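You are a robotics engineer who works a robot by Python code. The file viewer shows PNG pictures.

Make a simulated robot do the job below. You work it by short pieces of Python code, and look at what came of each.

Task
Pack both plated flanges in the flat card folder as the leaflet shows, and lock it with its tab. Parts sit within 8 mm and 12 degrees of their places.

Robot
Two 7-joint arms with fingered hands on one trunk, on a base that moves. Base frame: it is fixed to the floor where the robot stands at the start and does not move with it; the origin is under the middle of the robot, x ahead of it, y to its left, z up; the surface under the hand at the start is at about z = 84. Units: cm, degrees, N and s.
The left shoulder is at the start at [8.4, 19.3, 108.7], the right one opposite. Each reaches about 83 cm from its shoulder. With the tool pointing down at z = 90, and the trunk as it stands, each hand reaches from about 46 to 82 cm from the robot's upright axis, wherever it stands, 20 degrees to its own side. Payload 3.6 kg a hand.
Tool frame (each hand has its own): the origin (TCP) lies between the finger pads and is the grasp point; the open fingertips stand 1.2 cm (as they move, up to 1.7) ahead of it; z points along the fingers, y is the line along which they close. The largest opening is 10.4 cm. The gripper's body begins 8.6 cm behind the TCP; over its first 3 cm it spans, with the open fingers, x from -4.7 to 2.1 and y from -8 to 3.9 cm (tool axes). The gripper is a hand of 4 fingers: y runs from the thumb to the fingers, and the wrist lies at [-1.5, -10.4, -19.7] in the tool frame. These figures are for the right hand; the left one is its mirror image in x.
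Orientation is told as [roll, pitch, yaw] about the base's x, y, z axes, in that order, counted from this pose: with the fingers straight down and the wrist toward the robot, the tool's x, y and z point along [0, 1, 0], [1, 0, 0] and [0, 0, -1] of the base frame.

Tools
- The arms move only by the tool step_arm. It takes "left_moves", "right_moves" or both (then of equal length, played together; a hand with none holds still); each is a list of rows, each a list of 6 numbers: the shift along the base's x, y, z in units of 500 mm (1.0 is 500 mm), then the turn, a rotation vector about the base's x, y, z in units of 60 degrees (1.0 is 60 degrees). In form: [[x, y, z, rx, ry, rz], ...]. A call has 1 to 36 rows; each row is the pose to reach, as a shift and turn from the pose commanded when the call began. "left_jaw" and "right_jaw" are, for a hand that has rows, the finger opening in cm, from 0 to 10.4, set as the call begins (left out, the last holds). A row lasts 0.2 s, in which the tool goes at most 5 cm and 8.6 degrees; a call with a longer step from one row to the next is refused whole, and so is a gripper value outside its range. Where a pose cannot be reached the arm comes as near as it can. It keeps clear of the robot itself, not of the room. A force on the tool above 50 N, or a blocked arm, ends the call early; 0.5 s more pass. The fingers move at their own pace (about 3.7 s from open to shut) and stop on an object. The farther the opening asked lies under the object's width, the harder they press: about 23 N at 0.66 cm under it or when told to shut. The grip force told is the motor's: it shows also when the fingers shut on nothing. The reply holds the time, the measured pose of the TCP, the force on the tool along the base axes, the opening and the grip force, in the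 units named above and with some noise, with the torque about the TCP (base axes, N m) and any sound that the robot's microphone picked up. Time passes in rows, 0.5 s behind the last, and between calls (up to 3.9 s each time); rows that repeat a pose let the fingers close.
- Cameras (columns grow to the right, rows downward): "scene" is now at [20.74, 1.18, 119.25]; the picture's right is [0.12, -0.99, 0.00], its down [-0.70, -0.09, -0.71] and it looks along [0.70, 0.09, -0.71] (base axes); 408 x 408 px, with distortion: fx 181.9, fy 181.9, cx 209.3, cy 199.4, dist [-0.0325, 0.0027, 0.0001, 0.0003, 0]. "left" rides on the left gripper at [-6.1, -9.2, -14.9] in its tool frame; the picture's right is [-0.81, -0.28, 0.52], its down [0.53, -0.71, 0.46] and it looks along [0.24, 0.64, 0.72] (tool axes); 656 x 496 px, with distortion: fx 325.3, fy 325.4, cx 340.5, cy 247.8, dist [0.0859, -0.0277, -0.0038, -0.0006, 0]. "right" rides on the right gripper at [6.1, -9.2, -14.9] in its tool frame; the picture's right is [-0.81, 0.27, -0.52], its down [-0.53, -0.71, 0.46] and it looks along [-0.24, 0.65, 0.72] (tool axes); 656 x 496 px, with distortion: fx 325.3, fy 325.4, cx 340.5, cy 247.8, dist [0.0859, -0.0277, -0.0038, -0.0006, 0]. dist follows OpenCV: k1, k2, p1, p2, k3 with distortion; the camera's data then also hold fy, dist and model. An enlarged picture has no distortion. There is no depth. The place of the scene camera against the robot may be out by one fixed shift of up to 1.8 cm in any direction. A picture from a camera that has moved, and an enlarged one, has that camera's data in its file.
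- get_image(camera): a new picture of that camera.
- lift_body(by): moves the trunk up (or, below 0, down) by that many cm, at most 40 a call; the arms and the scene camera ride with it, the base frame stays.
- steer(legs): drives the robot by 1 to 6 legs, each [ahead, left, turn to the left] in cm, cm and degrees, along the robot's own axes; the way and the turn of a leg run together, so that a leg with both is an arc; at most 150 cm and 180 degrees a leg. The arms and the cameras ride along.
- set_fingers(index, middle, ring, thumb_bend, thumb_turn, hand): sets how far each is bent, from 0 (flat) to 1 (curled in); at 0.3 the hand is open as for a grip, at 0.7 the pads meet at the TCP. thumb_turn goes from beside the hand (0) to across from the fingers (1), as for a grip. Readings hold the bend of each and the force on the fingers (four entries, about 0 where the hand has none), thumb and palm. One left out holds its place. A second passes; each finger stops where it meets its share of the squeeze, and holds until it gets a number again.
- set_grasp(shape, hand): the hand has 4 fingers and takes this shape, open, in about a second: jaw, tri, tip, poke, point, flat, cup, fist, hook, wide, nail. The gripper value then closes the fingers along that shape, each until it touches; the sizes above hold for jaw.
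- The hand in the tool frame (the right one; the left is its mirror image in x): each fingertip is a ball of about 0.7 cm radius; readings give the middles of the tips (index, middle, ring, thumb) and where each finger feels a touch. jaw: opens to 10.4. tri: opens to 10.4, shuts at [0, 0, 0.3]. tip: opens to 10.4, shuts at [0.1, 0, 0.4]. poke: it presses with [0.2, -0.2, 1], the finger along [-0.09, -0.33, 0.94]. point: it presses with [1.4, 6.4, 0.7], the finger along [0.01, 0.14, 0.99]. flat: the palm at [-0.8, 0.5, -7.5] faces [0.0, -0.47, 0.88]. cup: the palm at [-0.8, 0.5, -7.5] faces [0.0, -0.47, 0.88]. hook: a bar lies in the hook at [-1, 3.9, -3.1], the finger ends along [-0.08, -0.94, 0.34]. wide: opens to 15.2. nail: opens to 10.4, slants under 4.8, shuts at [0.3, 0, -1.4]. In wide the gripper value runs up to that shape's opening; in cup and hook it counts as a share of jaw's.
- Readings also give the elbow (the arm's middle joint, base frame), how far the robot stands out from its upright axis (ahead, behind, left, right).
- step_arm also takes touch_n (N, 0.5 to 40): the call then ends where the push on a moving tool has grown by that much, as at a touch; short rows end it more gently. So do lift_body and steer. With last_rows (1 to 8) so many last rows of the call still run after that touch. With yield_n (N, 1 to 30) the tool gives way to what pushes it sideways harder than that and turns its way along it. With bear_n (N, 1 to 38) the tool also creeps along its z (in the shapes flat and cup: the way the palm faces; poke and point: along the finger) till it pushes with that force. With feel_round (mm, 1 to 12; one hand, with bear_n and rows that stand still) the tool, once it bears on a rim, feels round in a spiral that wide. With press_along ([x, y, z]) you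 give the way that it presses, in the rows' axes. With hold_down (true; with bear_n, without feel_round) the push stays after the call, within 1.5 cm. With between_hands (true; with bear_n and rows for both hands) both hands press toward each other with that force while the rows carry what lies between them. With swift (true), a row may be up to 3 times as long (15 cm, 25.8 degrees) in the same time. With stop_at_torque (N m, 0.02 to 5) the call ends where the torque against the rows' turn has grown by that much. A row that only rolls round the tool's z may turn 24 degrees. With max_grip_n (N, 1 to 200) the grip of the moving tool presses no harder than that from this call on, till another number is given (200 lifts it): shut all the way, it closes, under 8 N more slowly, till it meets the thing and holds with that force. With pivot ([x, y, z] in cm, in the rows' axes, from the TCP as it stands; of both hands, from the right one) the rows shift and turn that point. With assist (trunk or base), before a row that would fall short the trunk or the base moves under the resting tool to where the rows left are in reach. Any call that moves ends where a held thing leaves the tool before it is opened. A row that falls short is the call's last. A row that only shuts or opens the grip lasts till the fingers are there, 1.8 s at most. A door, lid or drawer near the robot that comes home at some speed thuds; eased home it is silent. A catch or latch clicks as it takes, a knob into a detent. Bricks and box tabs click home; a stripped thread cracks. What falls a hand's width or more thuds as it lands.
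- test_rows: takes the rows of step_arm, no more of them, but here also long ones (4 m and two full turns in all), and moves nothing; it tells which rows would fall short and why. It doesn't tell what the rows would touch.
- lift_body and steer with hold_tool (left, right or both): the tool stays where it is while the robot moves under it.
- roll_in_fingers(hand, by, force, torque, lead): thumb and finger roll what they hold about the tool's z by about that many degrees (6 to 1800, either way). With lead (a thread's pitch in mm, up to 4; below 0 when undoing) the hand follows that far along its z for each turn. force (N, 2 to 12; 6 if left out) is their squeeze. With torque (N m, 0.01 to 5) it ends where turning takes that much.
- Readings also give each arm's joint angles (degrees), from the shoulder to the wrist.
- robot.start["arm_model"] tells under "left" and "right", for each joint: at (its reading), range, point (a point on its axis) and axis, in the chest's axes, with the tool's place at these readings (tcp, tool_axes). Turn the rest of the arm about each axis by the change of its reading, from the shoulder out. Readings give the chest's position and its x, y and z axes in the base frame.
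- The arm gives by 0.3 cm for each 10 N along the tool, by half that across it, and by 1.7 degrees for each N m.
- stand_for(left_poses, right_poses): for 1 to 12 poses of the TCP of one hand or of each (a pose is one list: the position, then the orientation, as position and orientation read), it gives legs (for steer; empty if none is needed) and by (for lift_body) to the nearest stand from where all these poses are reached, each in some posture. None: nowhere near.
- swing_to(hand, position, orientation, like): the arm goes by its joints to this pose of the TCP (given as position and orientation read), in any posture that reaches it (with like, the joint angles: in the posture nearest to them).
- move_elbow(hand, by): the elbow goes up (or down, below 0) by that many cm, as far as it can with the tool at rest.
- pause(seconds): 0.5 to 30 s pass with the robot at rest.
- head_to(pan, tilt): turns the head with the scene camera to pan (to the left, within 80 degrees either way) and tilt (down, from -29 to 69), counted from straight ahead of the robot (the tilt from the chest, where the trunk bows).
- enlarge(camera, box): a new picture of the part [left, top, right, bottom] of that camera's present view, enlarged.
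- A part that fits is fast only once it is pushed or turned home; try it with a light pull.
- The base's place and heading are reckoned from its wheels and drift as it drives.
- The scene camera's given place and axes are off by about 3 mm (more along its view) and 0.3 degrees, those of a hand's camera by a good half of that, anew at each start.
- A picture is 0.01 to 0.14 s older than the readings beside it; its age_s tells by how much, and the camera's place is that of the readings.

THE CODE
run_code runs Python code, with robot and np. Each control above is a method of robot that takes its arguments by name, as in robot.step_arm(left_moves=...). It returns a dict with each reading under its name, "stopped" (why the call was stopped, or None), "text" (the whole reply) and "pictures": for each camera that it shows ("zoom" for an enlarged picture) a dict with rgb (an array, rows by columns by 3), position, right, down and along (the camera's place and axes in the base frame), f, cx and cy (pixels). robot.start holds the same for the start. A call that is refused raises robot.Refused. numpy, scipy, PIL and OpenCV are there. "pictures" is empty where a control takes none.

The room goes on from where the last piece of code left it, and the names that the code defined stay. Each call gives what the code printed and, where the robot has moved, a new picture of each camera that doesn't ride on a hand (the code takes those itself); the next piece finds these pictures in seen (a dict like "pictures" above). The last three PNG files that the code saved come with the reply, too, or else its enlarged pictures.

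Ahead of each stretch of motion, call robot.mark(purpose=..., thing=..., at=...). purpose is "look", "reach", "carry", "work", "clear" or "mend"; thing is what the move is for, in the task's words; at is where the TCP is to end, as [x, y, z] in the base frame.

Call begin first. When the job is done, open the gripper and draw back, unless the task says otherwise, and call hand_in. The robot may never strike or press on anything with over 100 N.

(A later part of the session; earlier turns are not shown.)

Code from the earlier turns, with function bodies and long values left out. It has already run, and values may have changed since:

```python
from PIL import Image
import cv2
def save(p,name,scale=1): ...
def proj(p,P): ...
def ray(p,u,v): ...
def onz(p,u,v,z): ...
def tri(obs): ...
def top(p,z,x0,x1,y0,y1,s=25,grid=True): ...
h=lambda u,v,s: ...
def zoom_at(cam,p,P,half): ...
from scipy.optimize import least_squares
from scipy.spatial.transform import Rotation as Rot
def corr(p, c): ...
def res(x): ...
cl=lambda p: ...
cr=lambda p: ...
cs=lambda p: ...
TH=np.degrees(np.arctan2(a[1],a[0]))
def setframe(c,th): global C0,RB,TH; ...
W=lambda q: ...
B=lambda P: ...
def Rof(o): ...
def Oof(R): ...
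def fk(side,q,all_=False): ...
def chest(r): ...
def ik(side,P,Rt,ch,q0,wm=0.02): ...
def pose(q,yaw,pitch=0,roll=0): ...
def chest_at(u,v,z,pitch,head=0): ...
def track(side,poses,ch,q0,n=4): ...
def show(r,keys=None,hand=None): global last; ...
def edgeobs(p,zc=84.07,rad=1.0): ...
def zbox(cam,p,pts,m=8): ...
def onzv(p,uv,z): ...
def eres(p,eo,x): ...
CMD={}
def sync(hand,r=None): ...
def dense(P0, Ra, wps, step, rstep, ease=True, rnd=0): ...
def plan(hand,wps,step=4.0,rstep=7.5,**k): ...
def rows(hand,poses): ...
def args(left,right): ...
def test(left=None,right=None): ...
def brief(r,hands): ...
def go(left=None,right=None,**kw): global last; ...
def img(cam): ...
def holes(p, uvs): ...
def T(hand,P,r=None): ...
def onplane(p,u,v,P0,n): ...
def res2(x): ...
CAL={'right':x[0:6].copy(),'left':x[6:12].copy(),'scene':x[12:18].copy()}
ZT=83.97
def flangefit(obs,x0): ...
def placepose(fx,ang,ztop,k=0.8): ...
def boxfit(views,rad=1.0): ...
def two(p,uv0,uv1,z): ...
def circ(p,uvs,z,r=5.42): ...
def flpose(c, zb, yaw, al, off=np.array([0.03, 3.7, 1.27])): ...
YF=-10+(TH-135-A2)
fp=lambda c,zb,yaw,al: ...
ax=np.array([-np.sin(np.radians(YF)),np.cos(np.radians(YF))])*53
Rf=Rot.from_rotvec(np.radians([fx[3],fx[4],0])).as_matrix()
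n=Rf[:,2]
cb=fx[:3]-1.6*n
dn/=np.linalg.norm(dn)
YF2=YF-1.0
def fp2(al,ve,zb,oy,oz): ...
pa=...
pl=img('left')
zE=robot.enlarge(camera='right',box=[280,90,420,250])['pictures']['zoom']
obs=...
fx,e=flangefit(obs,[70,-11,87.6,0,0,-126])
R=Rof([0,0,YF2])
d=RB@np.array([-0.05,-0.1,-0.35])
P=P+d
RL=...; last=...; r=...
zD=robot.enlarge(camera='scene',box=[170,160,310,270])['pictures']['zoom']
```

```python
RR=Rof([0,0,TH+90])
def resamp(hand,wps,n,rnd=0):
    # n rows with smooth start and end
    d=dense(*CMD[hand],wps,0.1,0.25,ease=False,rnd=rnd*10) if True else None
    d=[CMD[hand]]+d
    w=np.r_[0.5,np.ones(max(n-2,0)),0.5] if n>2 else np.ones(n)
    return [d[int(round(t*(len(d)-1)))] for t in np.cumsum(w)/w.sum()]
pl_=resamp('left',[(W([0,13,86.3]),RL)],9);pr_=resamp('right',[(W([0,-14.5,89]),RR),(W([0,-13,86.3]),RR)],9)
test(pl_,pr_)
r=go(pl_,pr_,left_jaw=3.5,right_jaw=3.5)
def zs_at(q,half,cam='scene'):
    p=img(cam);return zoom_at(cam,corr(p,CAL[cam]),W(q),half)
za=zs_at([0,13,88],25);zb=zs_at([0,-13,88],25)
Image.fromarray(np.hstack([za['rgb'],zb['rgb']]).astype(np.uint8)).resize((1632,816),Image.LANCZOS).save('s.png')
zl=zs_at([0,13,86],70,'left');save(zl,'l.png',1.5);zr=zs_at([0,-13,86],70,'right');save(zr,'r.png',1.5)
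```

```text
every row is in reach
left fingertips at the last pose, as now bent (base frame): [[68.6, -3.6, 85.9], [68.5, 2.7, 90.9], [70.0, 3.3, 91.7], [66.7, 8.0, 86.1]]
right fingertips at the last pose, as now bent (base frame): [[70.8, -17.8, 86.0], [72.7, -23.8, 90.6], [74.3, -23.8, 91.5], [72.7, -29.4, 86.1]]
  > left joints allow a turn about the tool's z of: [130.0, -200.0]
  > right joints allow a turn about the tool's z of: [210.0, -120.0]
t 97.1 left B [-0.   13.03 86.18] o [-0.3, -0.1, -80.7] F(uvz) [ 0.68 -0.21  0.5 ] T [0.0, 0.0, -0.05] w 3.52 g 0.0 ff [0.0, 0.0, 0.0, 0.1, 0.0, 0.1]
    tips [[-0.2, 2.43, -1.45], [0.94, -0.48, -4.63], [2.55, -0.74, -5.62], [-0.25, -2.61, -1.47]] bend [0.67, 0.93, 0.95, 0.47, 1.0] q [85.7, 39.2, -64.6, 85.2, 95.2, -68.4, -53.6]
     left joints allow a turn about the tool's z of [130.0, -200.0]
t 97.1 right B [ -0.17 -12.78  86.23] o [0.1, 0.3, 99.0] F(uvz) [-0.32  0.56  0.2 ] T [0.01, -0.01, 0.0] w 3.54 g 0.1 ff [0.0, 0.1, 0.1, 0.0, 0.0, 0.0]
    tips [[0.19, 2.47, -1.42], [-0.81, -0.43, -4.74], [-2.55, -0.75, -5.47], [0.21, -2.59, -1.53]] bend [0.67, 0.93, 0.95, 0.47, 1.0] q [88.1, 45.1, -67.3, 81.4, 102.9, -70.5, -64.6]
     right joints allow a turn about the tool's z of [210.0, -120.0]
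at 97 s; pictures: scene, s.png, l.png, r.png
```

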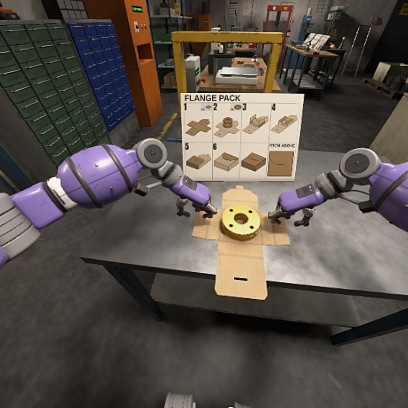

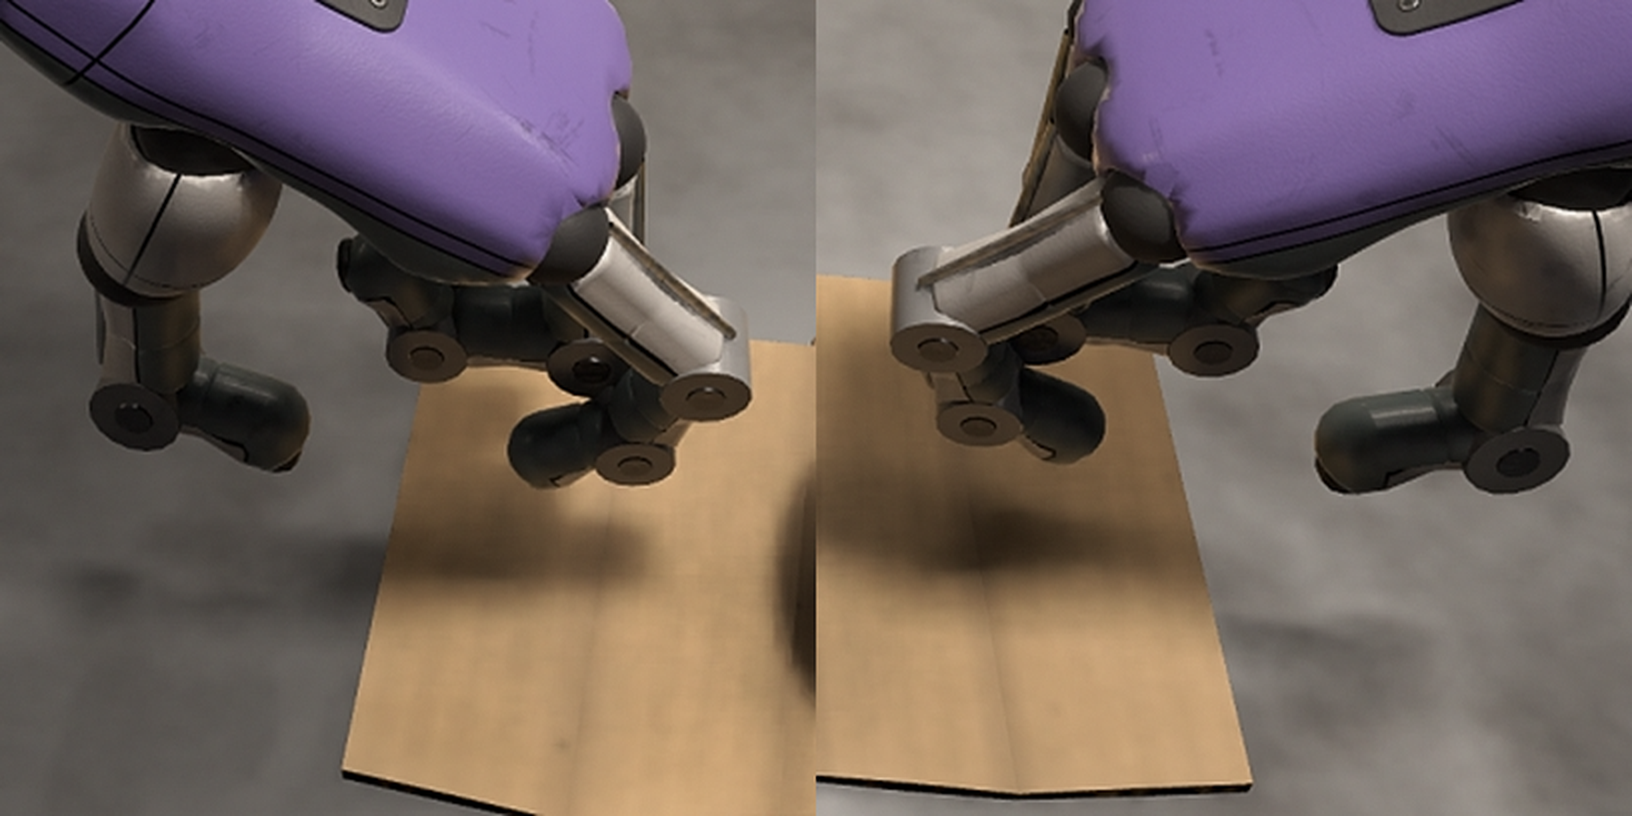

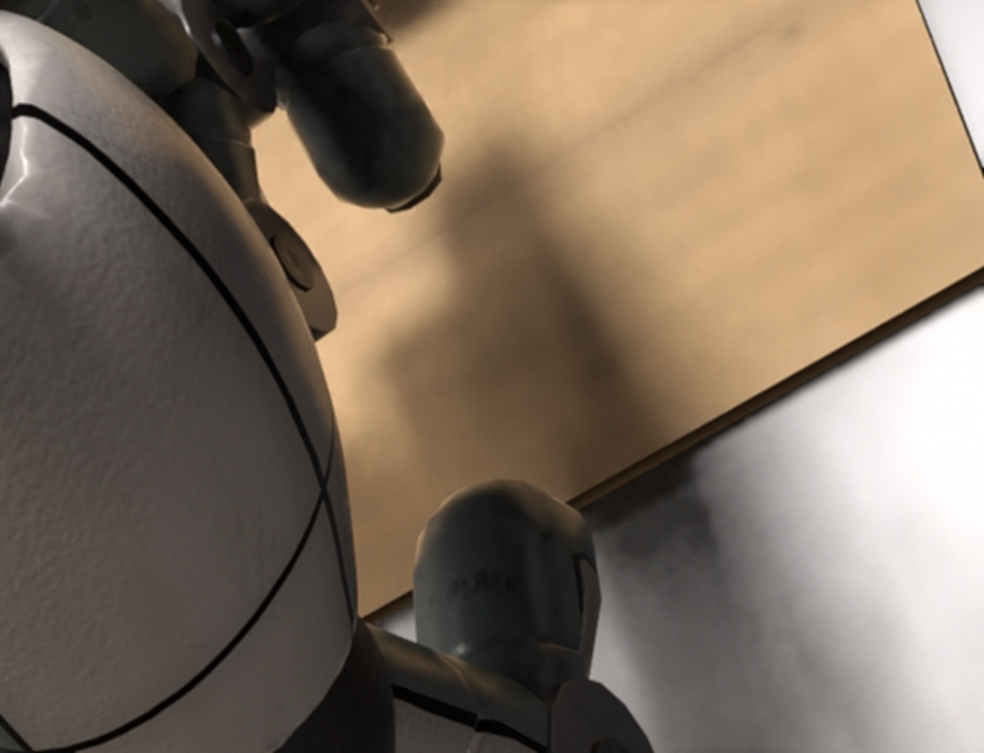

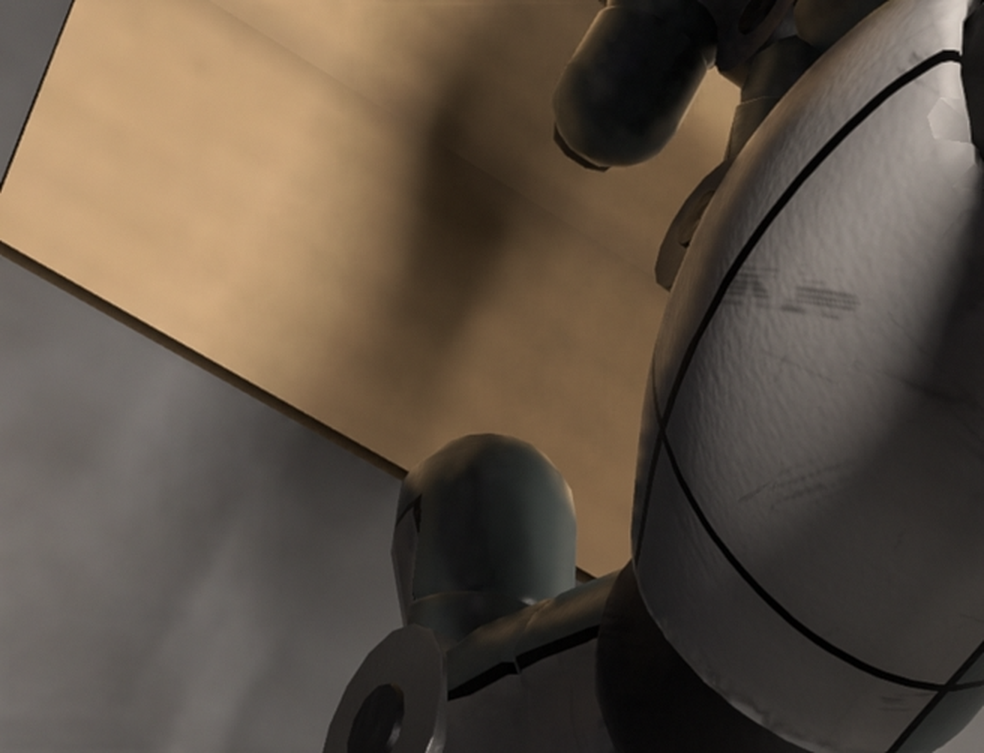

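```python
def toolpt(hand,p,uv,xx):
    Pm=np.array(last[hand+'_position']);Rm=Rof(last[hand+'_orientation']);return T(hand,onplane(p,*uv,Pm+Rm[:,0]*xx,Rm[:,0]))
for nm,p,uv,xx in [('i nail',cl(zl),h(420,201,1.5),-0.2),('i ball',cl(zl),h(378,143,1.5),-0.2),('t ball',cl(zl),h(505,570,1.5),-0.25),('t ball s',cs(za),h(266,424,2),-0.25),('t nail s',cs(za),h(298,456,2),-0.25),('t IP',cs(za),h(133,417,2),-1.2),('i ball s',cs(za),h(545,450,2),-0.2),('i DIP',cs(za),h(634,464,2),-1.05),('i PIP',cs(za),h(706,398,2),-1.2),('m DIP',cs(za),h(427,357,2),0.1)]:
    print(nm,toolpt('left',p,uv,xx))
for nm,p,uv,xx in [('i nail',cr(zr),h(575,160,1.5),0.2),('i ball',cr(zr),h(617,104,1.5),0.2),('t ball',cr(zr),h(487,522,1.5),0.2),('t ball s',cs(zb),h(1358-816,445,2),0.2),('t nail s',cs(zb),h(1319-816,474,2),0.2),('t IP',cs(zb),h(1518-816,463,2),1.15)]:
    print(nm,toolpt('right',p,uv,xx))
z1_=zs_at([0,15.6,87.5],10);z2_=zs_at([0,-15.4,87.5],10)
Image.fromarray(np.clip(np.hstack([z1_['rgb'],z2_['rgb']]).astype(float)**0.6*11,0,255).astype(np.uint8)).resize((1632,816),Image.LANCZOS).save('s.png')
z3_=zs_at([0,-10.4,87.2],22,'right');Image.fromarray(np.clip(z3_['rgb'].astype(float)**0.6*10,0,255).astype(np.uint8)).resize((984,753)).save('r.png')
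save(img('right'),'r2.png',1.5)
```

```text
i nail [-0.2   1.88 -0.61]
i ball [-0.2   2.38 -1.2 ]
t ball [-0.25 -2.7  -1.48]
t ball s [-0.25 -2.55 -1.36]
t nail s [-0.25 -2.04 -0.53]
t IP [-1.2  -4.64 -2.4 ]
i ball s [-0.2   2.48 -1.19]
i DIP [-1.05  4.16 -2.02]
i PIP [-1.2   5.39 -4.08]
m DIP [ 0.1   0.39 -3.1 ]
i nail [ 0.2   1.95 -0.91]
i ball [ 0.2   2.42 -1.53]
t ball [ 0.2  -2.57 -1.62]
t ball s [ 0.2  -2.56 -1.43]
t nail s [ 0.2  -2.19 -0.54]
t IP [ 1.15 -4.62 -2.45]
at 97 s; pictures: s.png, r.png, r2.png
```

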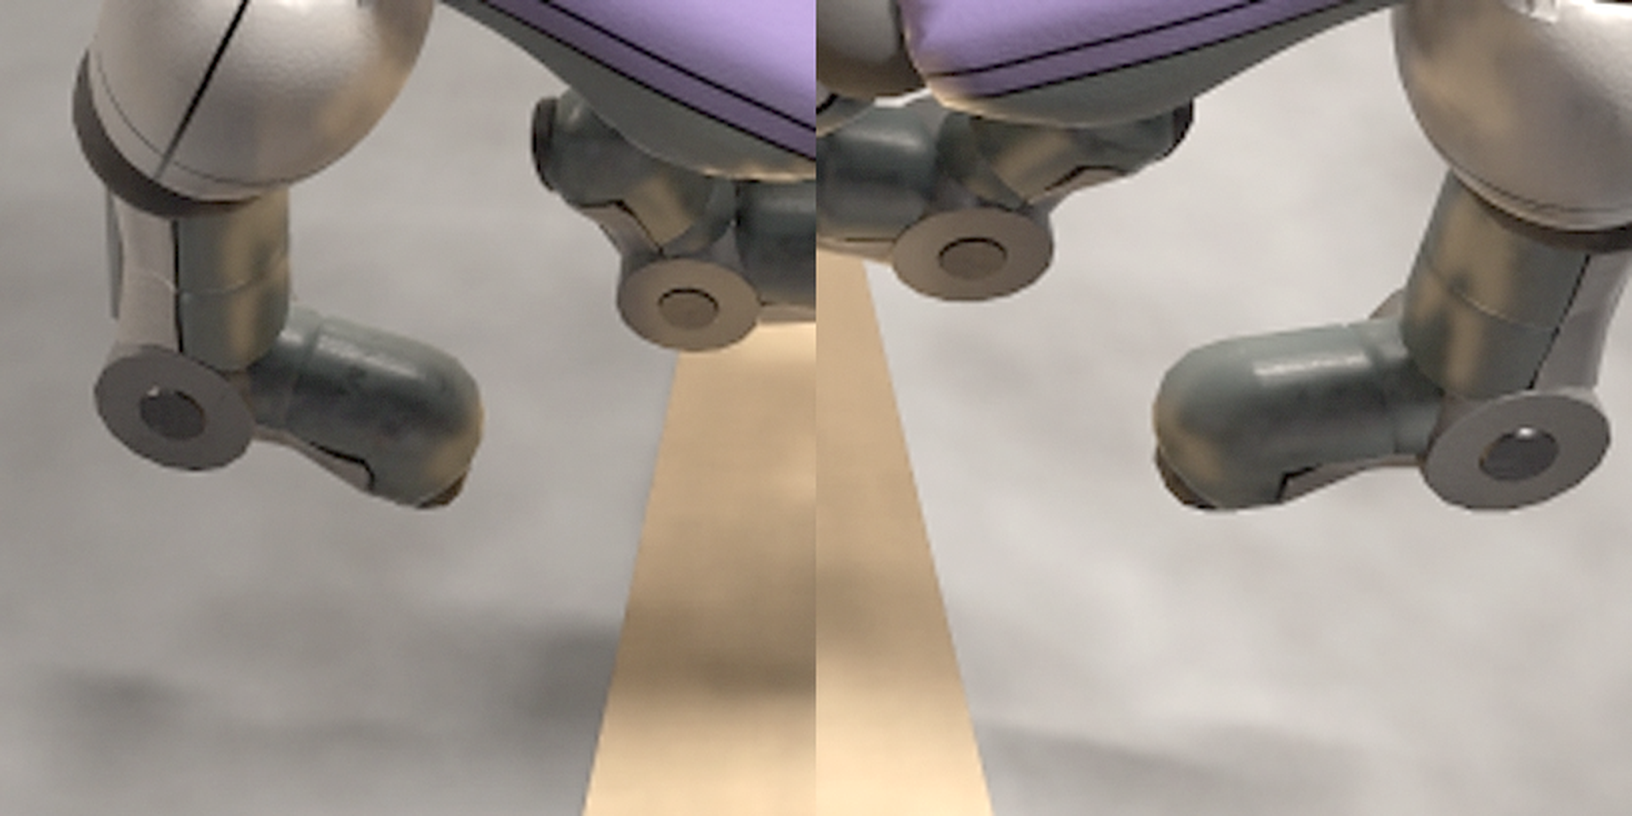

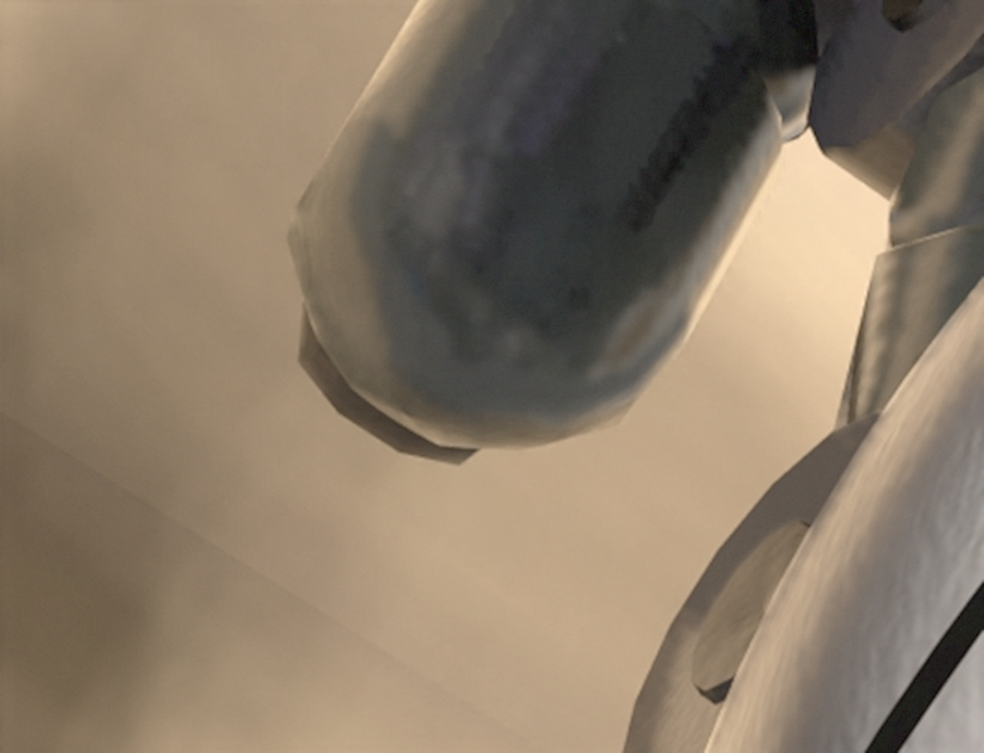

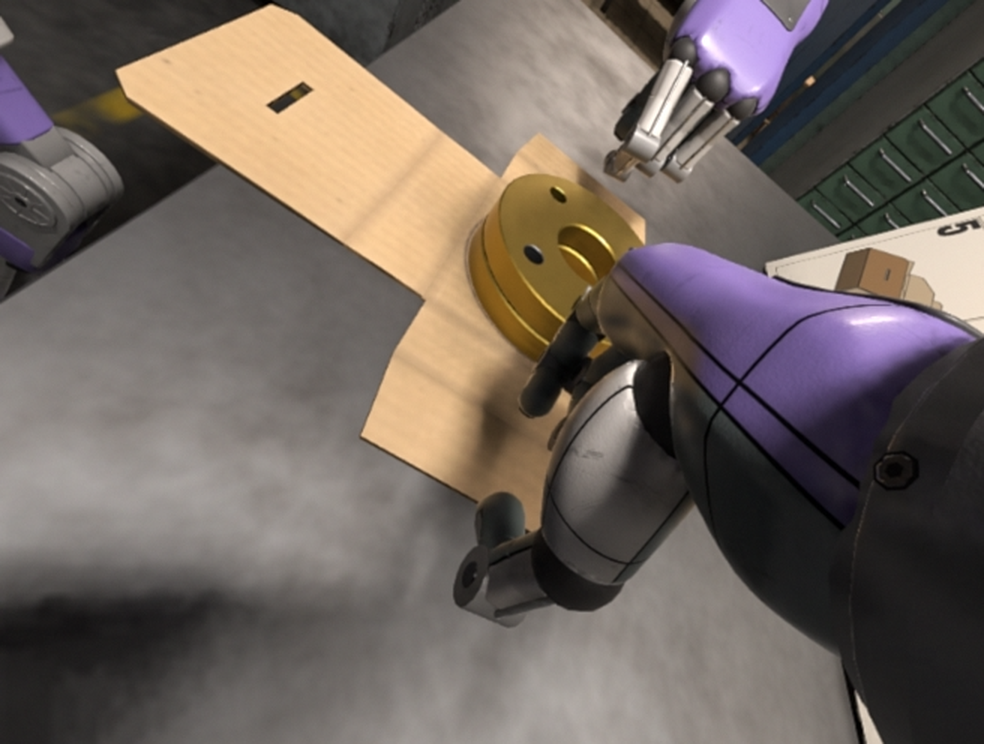

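```python
bx=boxfit([cs(robot.enlarge(camera='scene',box=[180,180,300,305])['pictures']['zoom']),cr(robot.enlarge(camera='right',box=[60,0,440,350])['pictures']['zoom']),cl(robot.enlarge(camera='left',box=[230,0,610,350])['pictures']['zoom'])],0.6)
NAIL={'left':np.array([-0.25,-2.1,-0.6]),'right':np.array([0.2,-2.1,-0.62])}
BALL={'left':np.array([-0.25,-2.6,-1.47]),'right':np.array([0.2,-2.58,-1.5])}
SG={'left':1,'right':-1}
def at(q,R,tp): return W(q)-R@np.asarray(tp),R
def side(hd,v,z,pit,tp,u=0): return at([u,SG[hd]*v,z],Rof([0,pit,TH-90*SG[hd]]),tp[hd])
P={hd:resamp(hd,[side(hd,14.4,ZT+0.2,-10,NAIL)],5) for hd in SG}
r=go(P['left'],P['right'])
def look():
    global za,zb,zl,zr
    a=B(last['left_position']);b=B(last['right_position'])
    za=zs_at(a+[0,0,1.5],22);zb=zs_at(b+[0,0,1.5],22)
    Image.fromarray(np.hstack([za['rgb'],zb['rgb']]).astype(np.uint8)).resize((1632,816),Image.LANCZOS).save('s.png')
    zl=zs_at(a,90,'left');zr=zs_at(b,90,'right')
    Image.fromarray(np.hstack([zl['rgb'],zr['rgb']]).astype(np.uint8)).save('lr.png')
look()
```

```text
118 [ 69.67 -10.72   9.05] 0.01703692844243543
89 [ 69.57 -10.6    9.06] 0.040867236658447936
84 [ 69.72 -10.53   9.05] 0.018595887227019686
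291 [ 69.66 -10.66   8.83] 0.06369656548715597
  > left joints allow a turn about the tool's z of: [120.0, -210.0]
  > right joints allow a turn about the tool's z of: [220.0, -110.0]
t 98.4 left B [ 0.42 12.22 83.81] o [0.1, -9.8, -80.8] F(uvz) [ 1.32 -0.01 -0.8 ] T [0.02, 0.04, -0.02] w 3.52 g 0.0 ff [0.0, 0.0, 0.0, 0.0, 0.0, 0.0]
    tips [[-0.2, 2.43, -1.45], [0.94, -0.48, -4.63], [2.55, -0.74, -5.62], [-0.25, -2.61, -1.47]] bend [0.67, 0.93, 0.95, 0.47, 1.0] q [79.0, 38.6, -59.9, 79.8, 102.6, -64.3, -65.5]
     left joints allow a turn about the tool's z of [120.0, -210.0]
t 98.4 right B [  0.19 -12.19  84.02] o [0.1, -10.0, 99.0] F(uvz) [0.34 0.25 0.  ] T [0.01, 0.0, -0.05] w 3.54 g 0.0 ff [0.0, 0.0, 0.1, 0.1, 0.0, 0.1]
    tips [[0.19, 2.47, -1.42], [-0.81, -0.43, -4.74], [-2.55, -0.75, -5.47], [0.21, -2.59, -1.53]] bend [0.67, 0.93, 0.95, 0.47, 1.0] q [81.7, 43.6, -62.4, 74.1, 111.4, -68.8, -76.5]
     right joints allow a turn about the tool's z of [220.0, -110.0]
at 98 s; pictures: scene, s.png, lr.png
```

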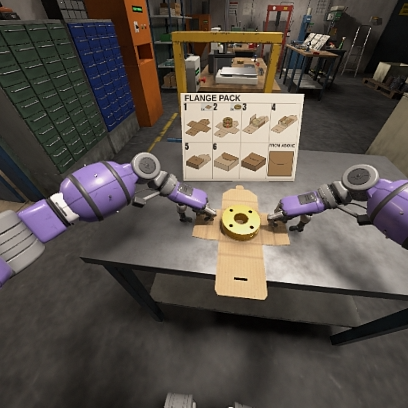

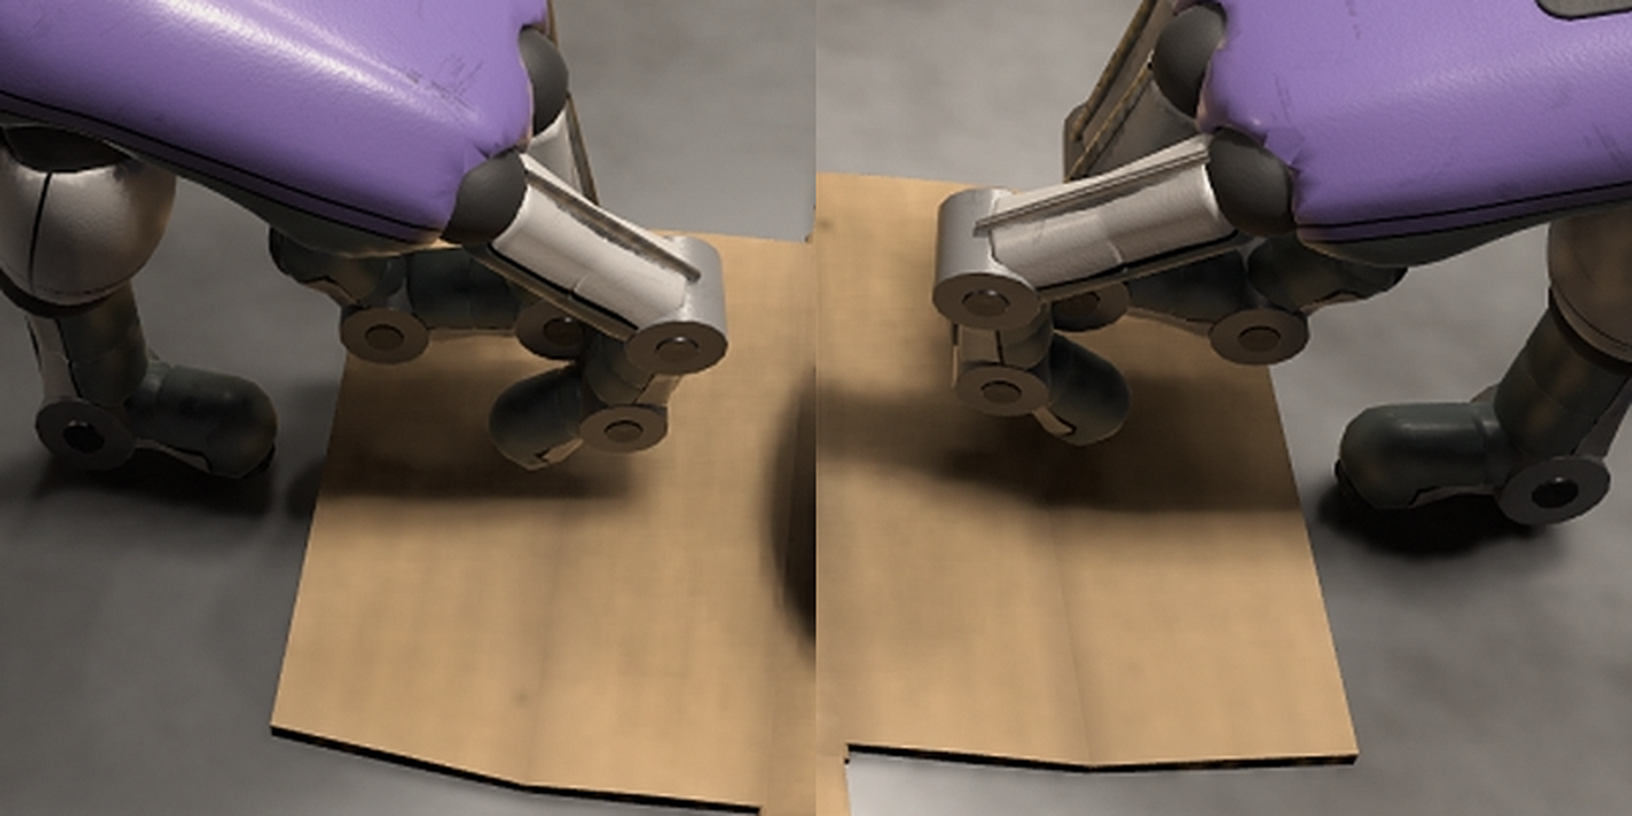

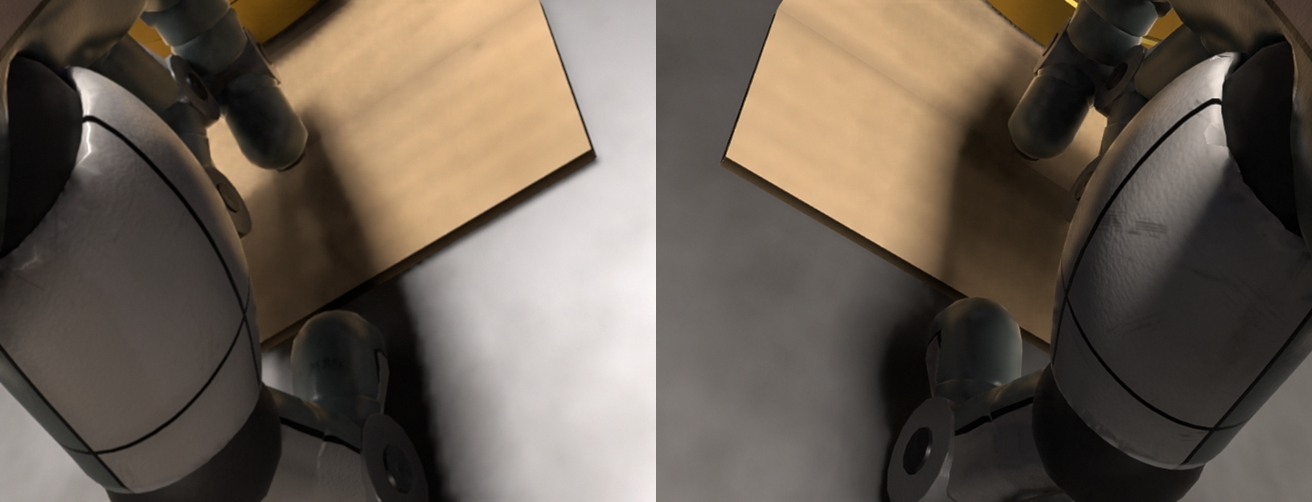

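```python
robot.mark(purpose='work',thing='side walls of the folder',at=W([0,5,91]).tolist())
P={hd:[(CMD[hd][0]+RB@[0,-SG[hd]*d,0],CMD[hd][1]) for d in (0.0,0.05,0.15,0.35,0.6,0.85,1.05,1.2)] for hd in SG}
r=go(P['left'],P['right'],bear_n=2.5,press_along=[0,0,-1])
look()
```

```text
> left joints allow a turn about the tool's z of: [120.0, -210.0]
  > right joints allow a turn about the tool's z of: [220.0, -110.0]
t 100.5 left B [ 0.37 11.35 83.92] o [0.5, -9.5, -80.7] F(uvz) [1.29 4.25 4.3 ] T [0.1, 0.0, -0.03] w 3.52 g 0.1 ff [0.1, 0.0, 0.0, 0.0, 6.6, 0.0]
    tips [[-0.2, 2.43, -1.45], [0.94, -0.48, -4.63], [2.55, -0.74, -5.62], [-0.22, -2.6, -1.44]] bend [0.67, 0.93, 0.95, 0.45, 1.0] q [79.3, 37.5, -60.3, 79.9, 101.3, -63.8, -64.0]
     left_touch [None, None, None, [0.24, -2.44, -0.65]]
     left joints allow a turn about the tool's z of [120.0, -210.0]
t 100.5 right B [  0.18 -11.36  83.84] o [0.0, -9.7, 98.8] F(uvz) [-0.03 -9.11  5.5 ] T [-0.09, 0.02, -0.01] w 3.6 g 0.1 ff [0.1, 0.0, 0.0, 0.1, 10.3, 0.0]
    tips [[0.19, 2.47, -1.42], [-0.81, -0.43, -4.74], [-2.55, -0.75, -5.47], [0.2, -2.69, -1.47]] bend [0.67, 0.93, 0.95, 0.45, 1.0] q [81.6, 42.9, -62.6, 74.8, 110.2, -67.9, -75.1]
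     right_touch [None, None, None, [-0.2, -2.27, -0.69]]
     right joints allow a turn about the tool's z of [220.0, -110.0]
at 101 s; pictures: scene, s.png, lr.png
```

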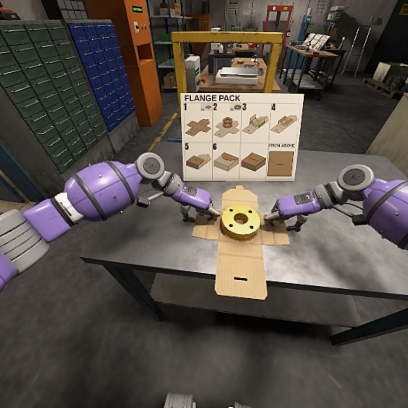

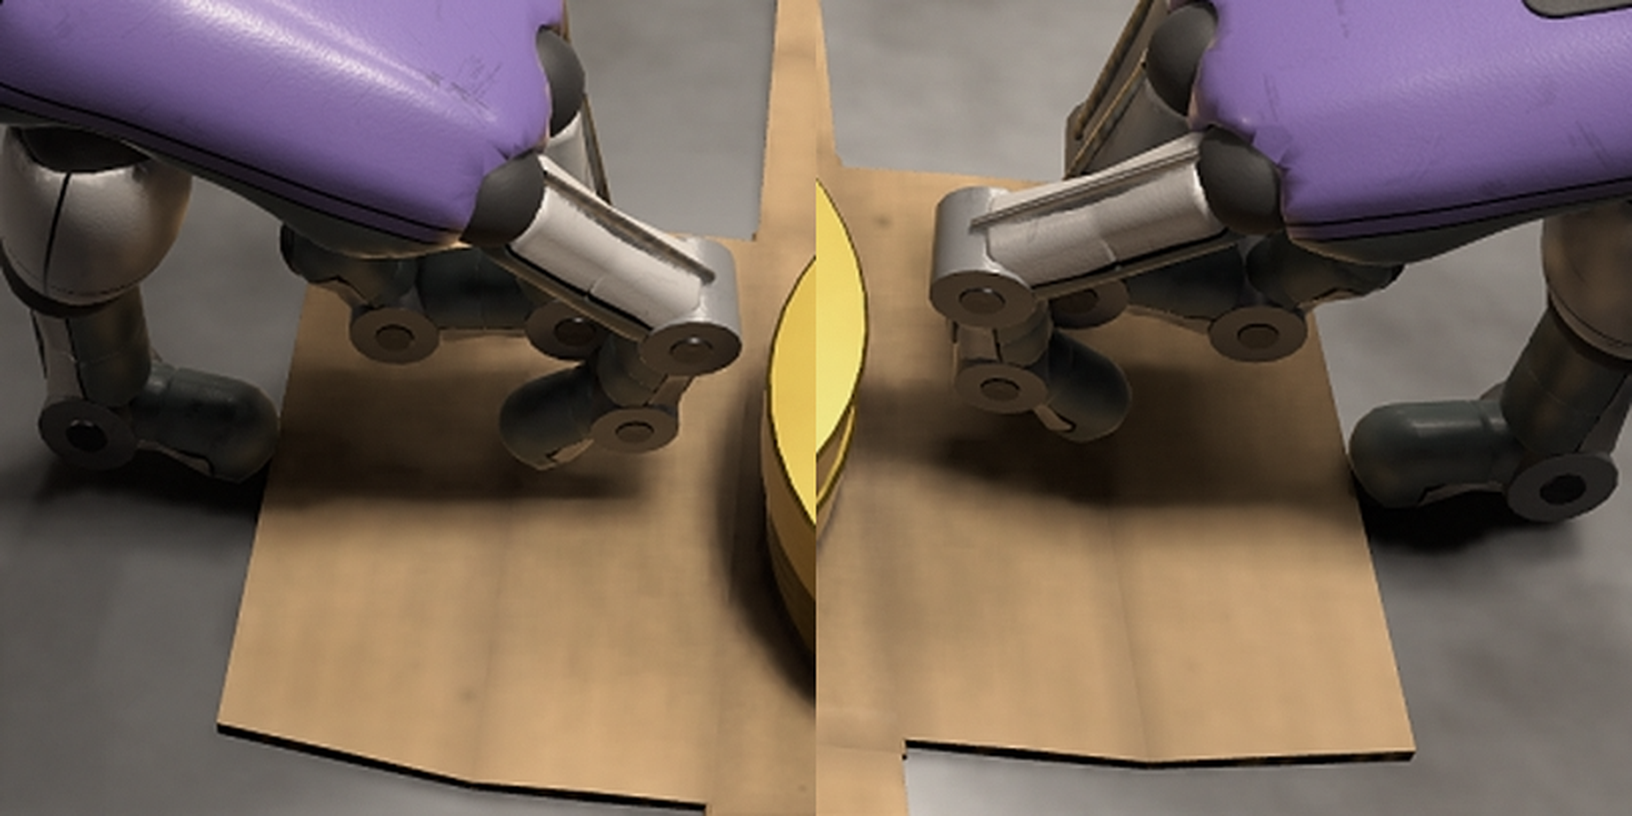

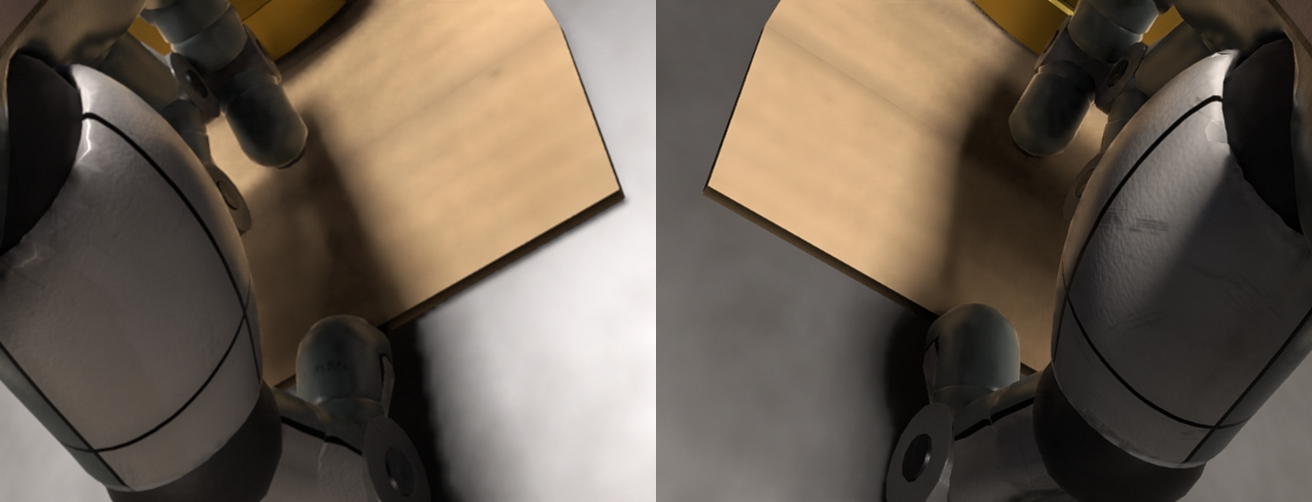

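```python
for hd in SG: CMD[hd]=(np.r_[P[hd][-1][0][:2],last[hd+'_position'][2]-0.1],P[hd][-1][1])
ex={'left':0.25,'right':0.1}
P={hd:[(CMD[hd][0]+RB@[0,-SG[hd]*(7.5*(1-np.cos(np.radians(a)))+ex[hd]*min(1,a/12)),7.5*np.sin(np.radians(a))],CMD[hd][1]) for a in (1.5,4,7.5,11.5,15.5,19,22)] for hd in SG}
r=go(P['left'],P['right'])
look()
```

```text
> left joints allow a turn about the tool's z of: [120.0, -210.0]
  > right joints allow a turn about the tool's z of: [210.0, -110.0]
t 102.4 left B [ 0.51 10.78 86.53] o [0.2, -9.4, -80.7] F(uvz) [-1.51 11.48  4.5 ] T [0.01, 0.0, 0.08] w 3.61 g 0.1 ff [0.0, 0.0, 0.0, 0.1, 12.1, 0.1]
    tips [[-0.2, 2.43, -1.45], [0.94, -0.48, -4.63], [2.55, -0.74, -5.62], [-0.25, -2.59, -1.53]] bend [0.67, 0.93, 0.95, 0.46, 1.0] q [81.4, 37.8, -59.6, 82.6, 100.8, -65.3, -59.9]
     left_touch [None, None, None, [0.15, -2.01, -0.71]]
     left joints allow a turn about the tool's z of [120.0, -210.0]
t 102.4 right B [  0.26 -10.76  86.5 ] o [0.0, -9.7, 98.8] F(uvz) [  0.58 -10.32   4.1 ] T [-0.04, -0.02, -0.02] w 3.62 g 0.0 ff [0.0, 0.0, 0.1, 0.0, 11.0, 0.0]
    tips [[0.19, 2.47, -1.42], [-0.81, -0.43, -4.74], [-2.55, -0.75, -5.47], [0.14, -2.61, -1.59]] bend [0.67, 0.93, 0.95, 0.46, 1.0] q [83.5, 43.8, -61.8, 78.1, 109.8, -69.1, -71.0]
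     right_touch [None, None, None, [-0.16, -1.99, -0.79]]
     right joints allow a turn about the tool's z of [210.0, -110.0]
at 103 s; pictures: scene, s.png, lr.png
```

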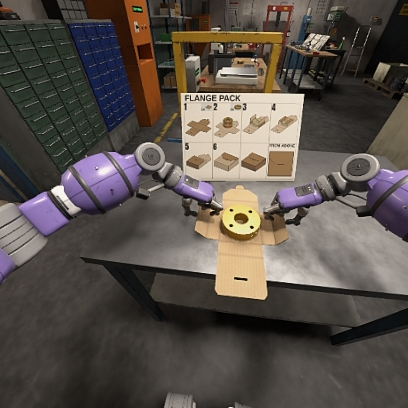

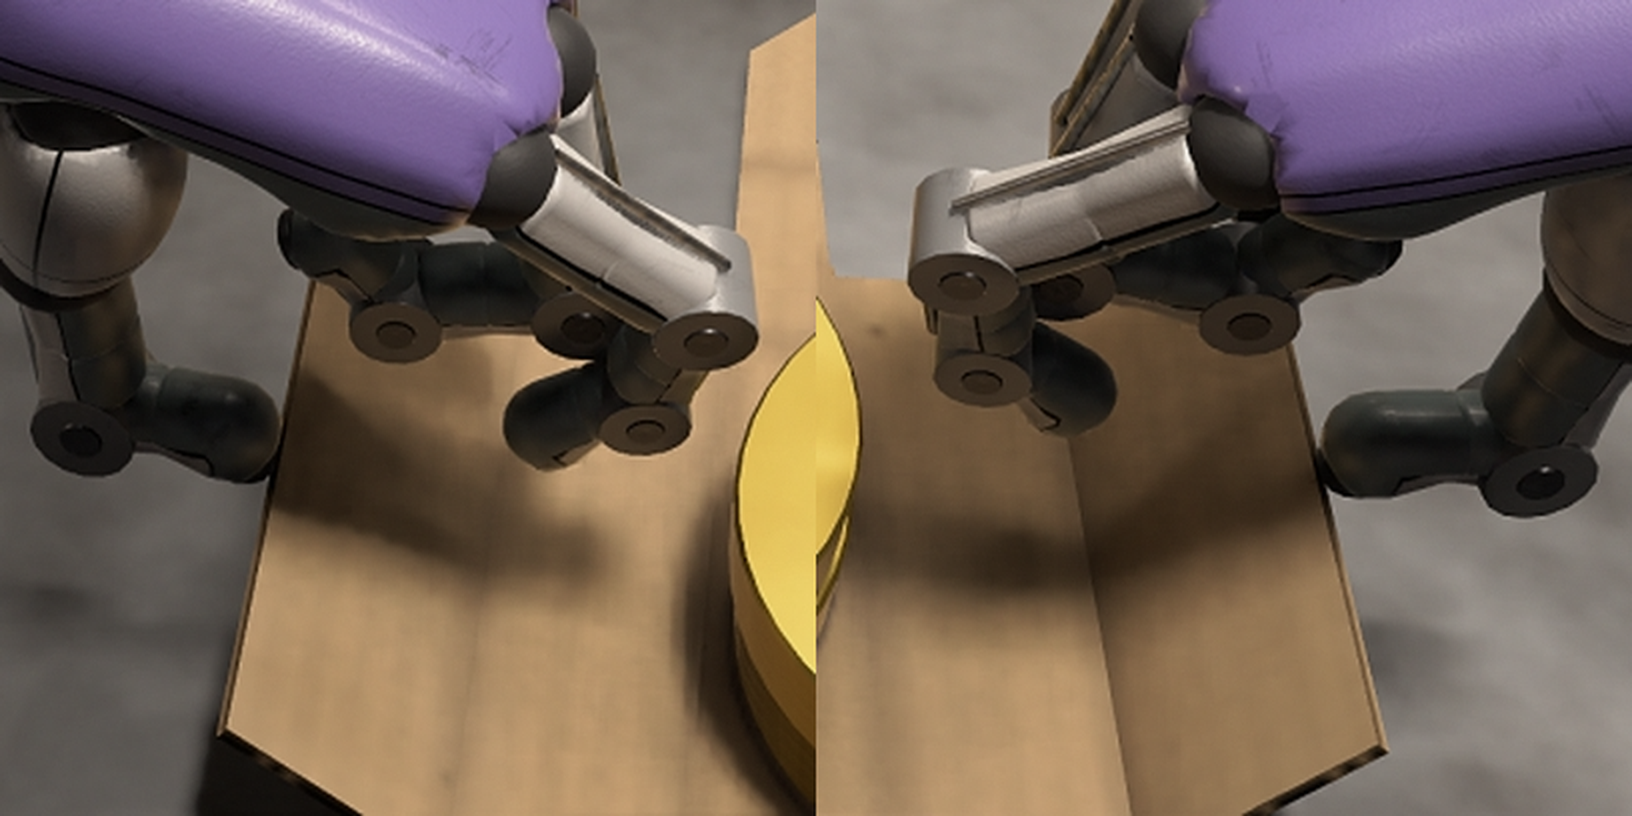

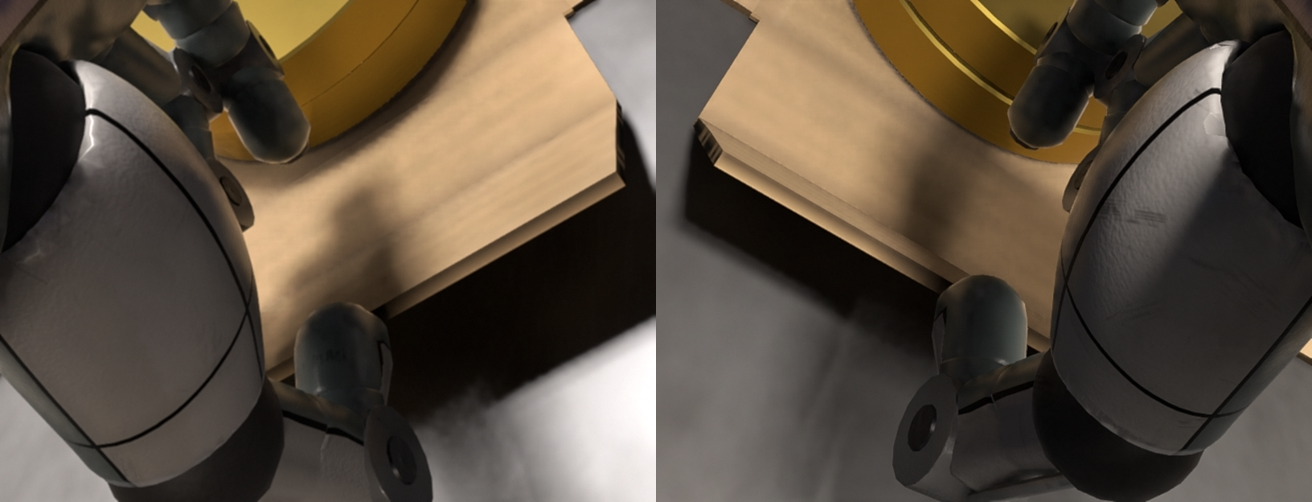

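```python
ZH=84.12
ARMS={'L':(np.array([0,1.]),[3.6,4.01],[[(0,5.74),(3.6,5.74)],[(0,5.74),(4.01,5.11)]]),
      'R':(np.array([0,-1.]),[3.6,4.01],[[(0,5.74),(3.6,5.74)],[(0,5.74),(4.01,5.11)]]),
      'F':(np.array([-1.,0]),[3.96,10.03],[[(0,5.98),(3.96,5.98)],[(0,5.98),(9.01,5.98),(10.03,5.17)]]),
      'K':(np.array([1.,0]),[4.32,5.98,1.98],[[(0,5.98),(4.32,5.98)],[(0,5.98),(2.98,5.98),(5.98,3.0)],[(0,1.4),(1.48,1.4),(1.98,0.9)]])}
def fpt(arm,angs,k,s,w,t=0):
    # box-frame point on panel k: s along it, w across (along +u for sides, +v for front/back), t toward the inner face
    d,Ls,_=ARMS[arm];e=np.array([1.,0]) if arm in 'LR' else np.array([0,1.]);rr,z,a=6.0,ZH,0
    for i in range(k+1):
        a+=np.radians(angs[i]);l=Ls[i] if i<k else s;rr+=l*np.cos(a);z+=l*np.sin(a)
    rr-=t*np.sin(a);z+=t*np.cos(a);return np.r_[d*rr+e*w,z]
def overlay(p,state,sc=2.5,name='o.png',draw=True):
    im=np.array(Image.fromarray(np.asarray(p['rgb']).astype(np.uint8)).resize((int(p['rgb'].shape[1]*sc),int(p['rgb'].shape[0]*sc)),Image.LANCZOS))
    for arm,angs in state.items():
        for k,pl_ in enumerate(ARMS[arm][2]):
            o=pl_+[(s,-w) for s,w in pl_[::-1]];uv=(proj(p,W([fpt(arm,angs,k,s,w) for s,w in o]))+.5)*sc-.5
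            cv2.polylines(im,[np.round(uv*8).astype(np.int32)],True,(0,255,255),1,cv2.LINE_AA,3)
        if arm=='F':
            uv=(proj(p,W([fpt(arm,angs,1,s,w,-0.15) for s,w in [(5.67,1.6),(6.23,1.6),(6.23,-1.6),(5.67,-1.6)]]))+.5)*sc-.5
            cv2.polylines(im,[np.round(uv*8).astype(np.int32)],True,(0,255,255),1,cv2.LINE_AA,3)
    Image.fromarray(im).save(name)
def armfit(arm,obs,a0):
    s=least_squares(lambda a:np.concatenate([proj(p,W(fpt(arm,a,*pt)))-uv for p,pt,uv in obs]+[1e-3*(a-np.array(a0))]),a0);print(arm,s.x,np.abs(s.fun).max());return s.x
zD=cs(robot.enlarge(camera='scene',box=[185,170,295,280])['pictures']['zoom'])
overlay(zD,{'L':[13,18],'R':[5,33]});save(zD,'c.png',2.5)
```

```text
at 103 s; pictures: o.png, c.png
```

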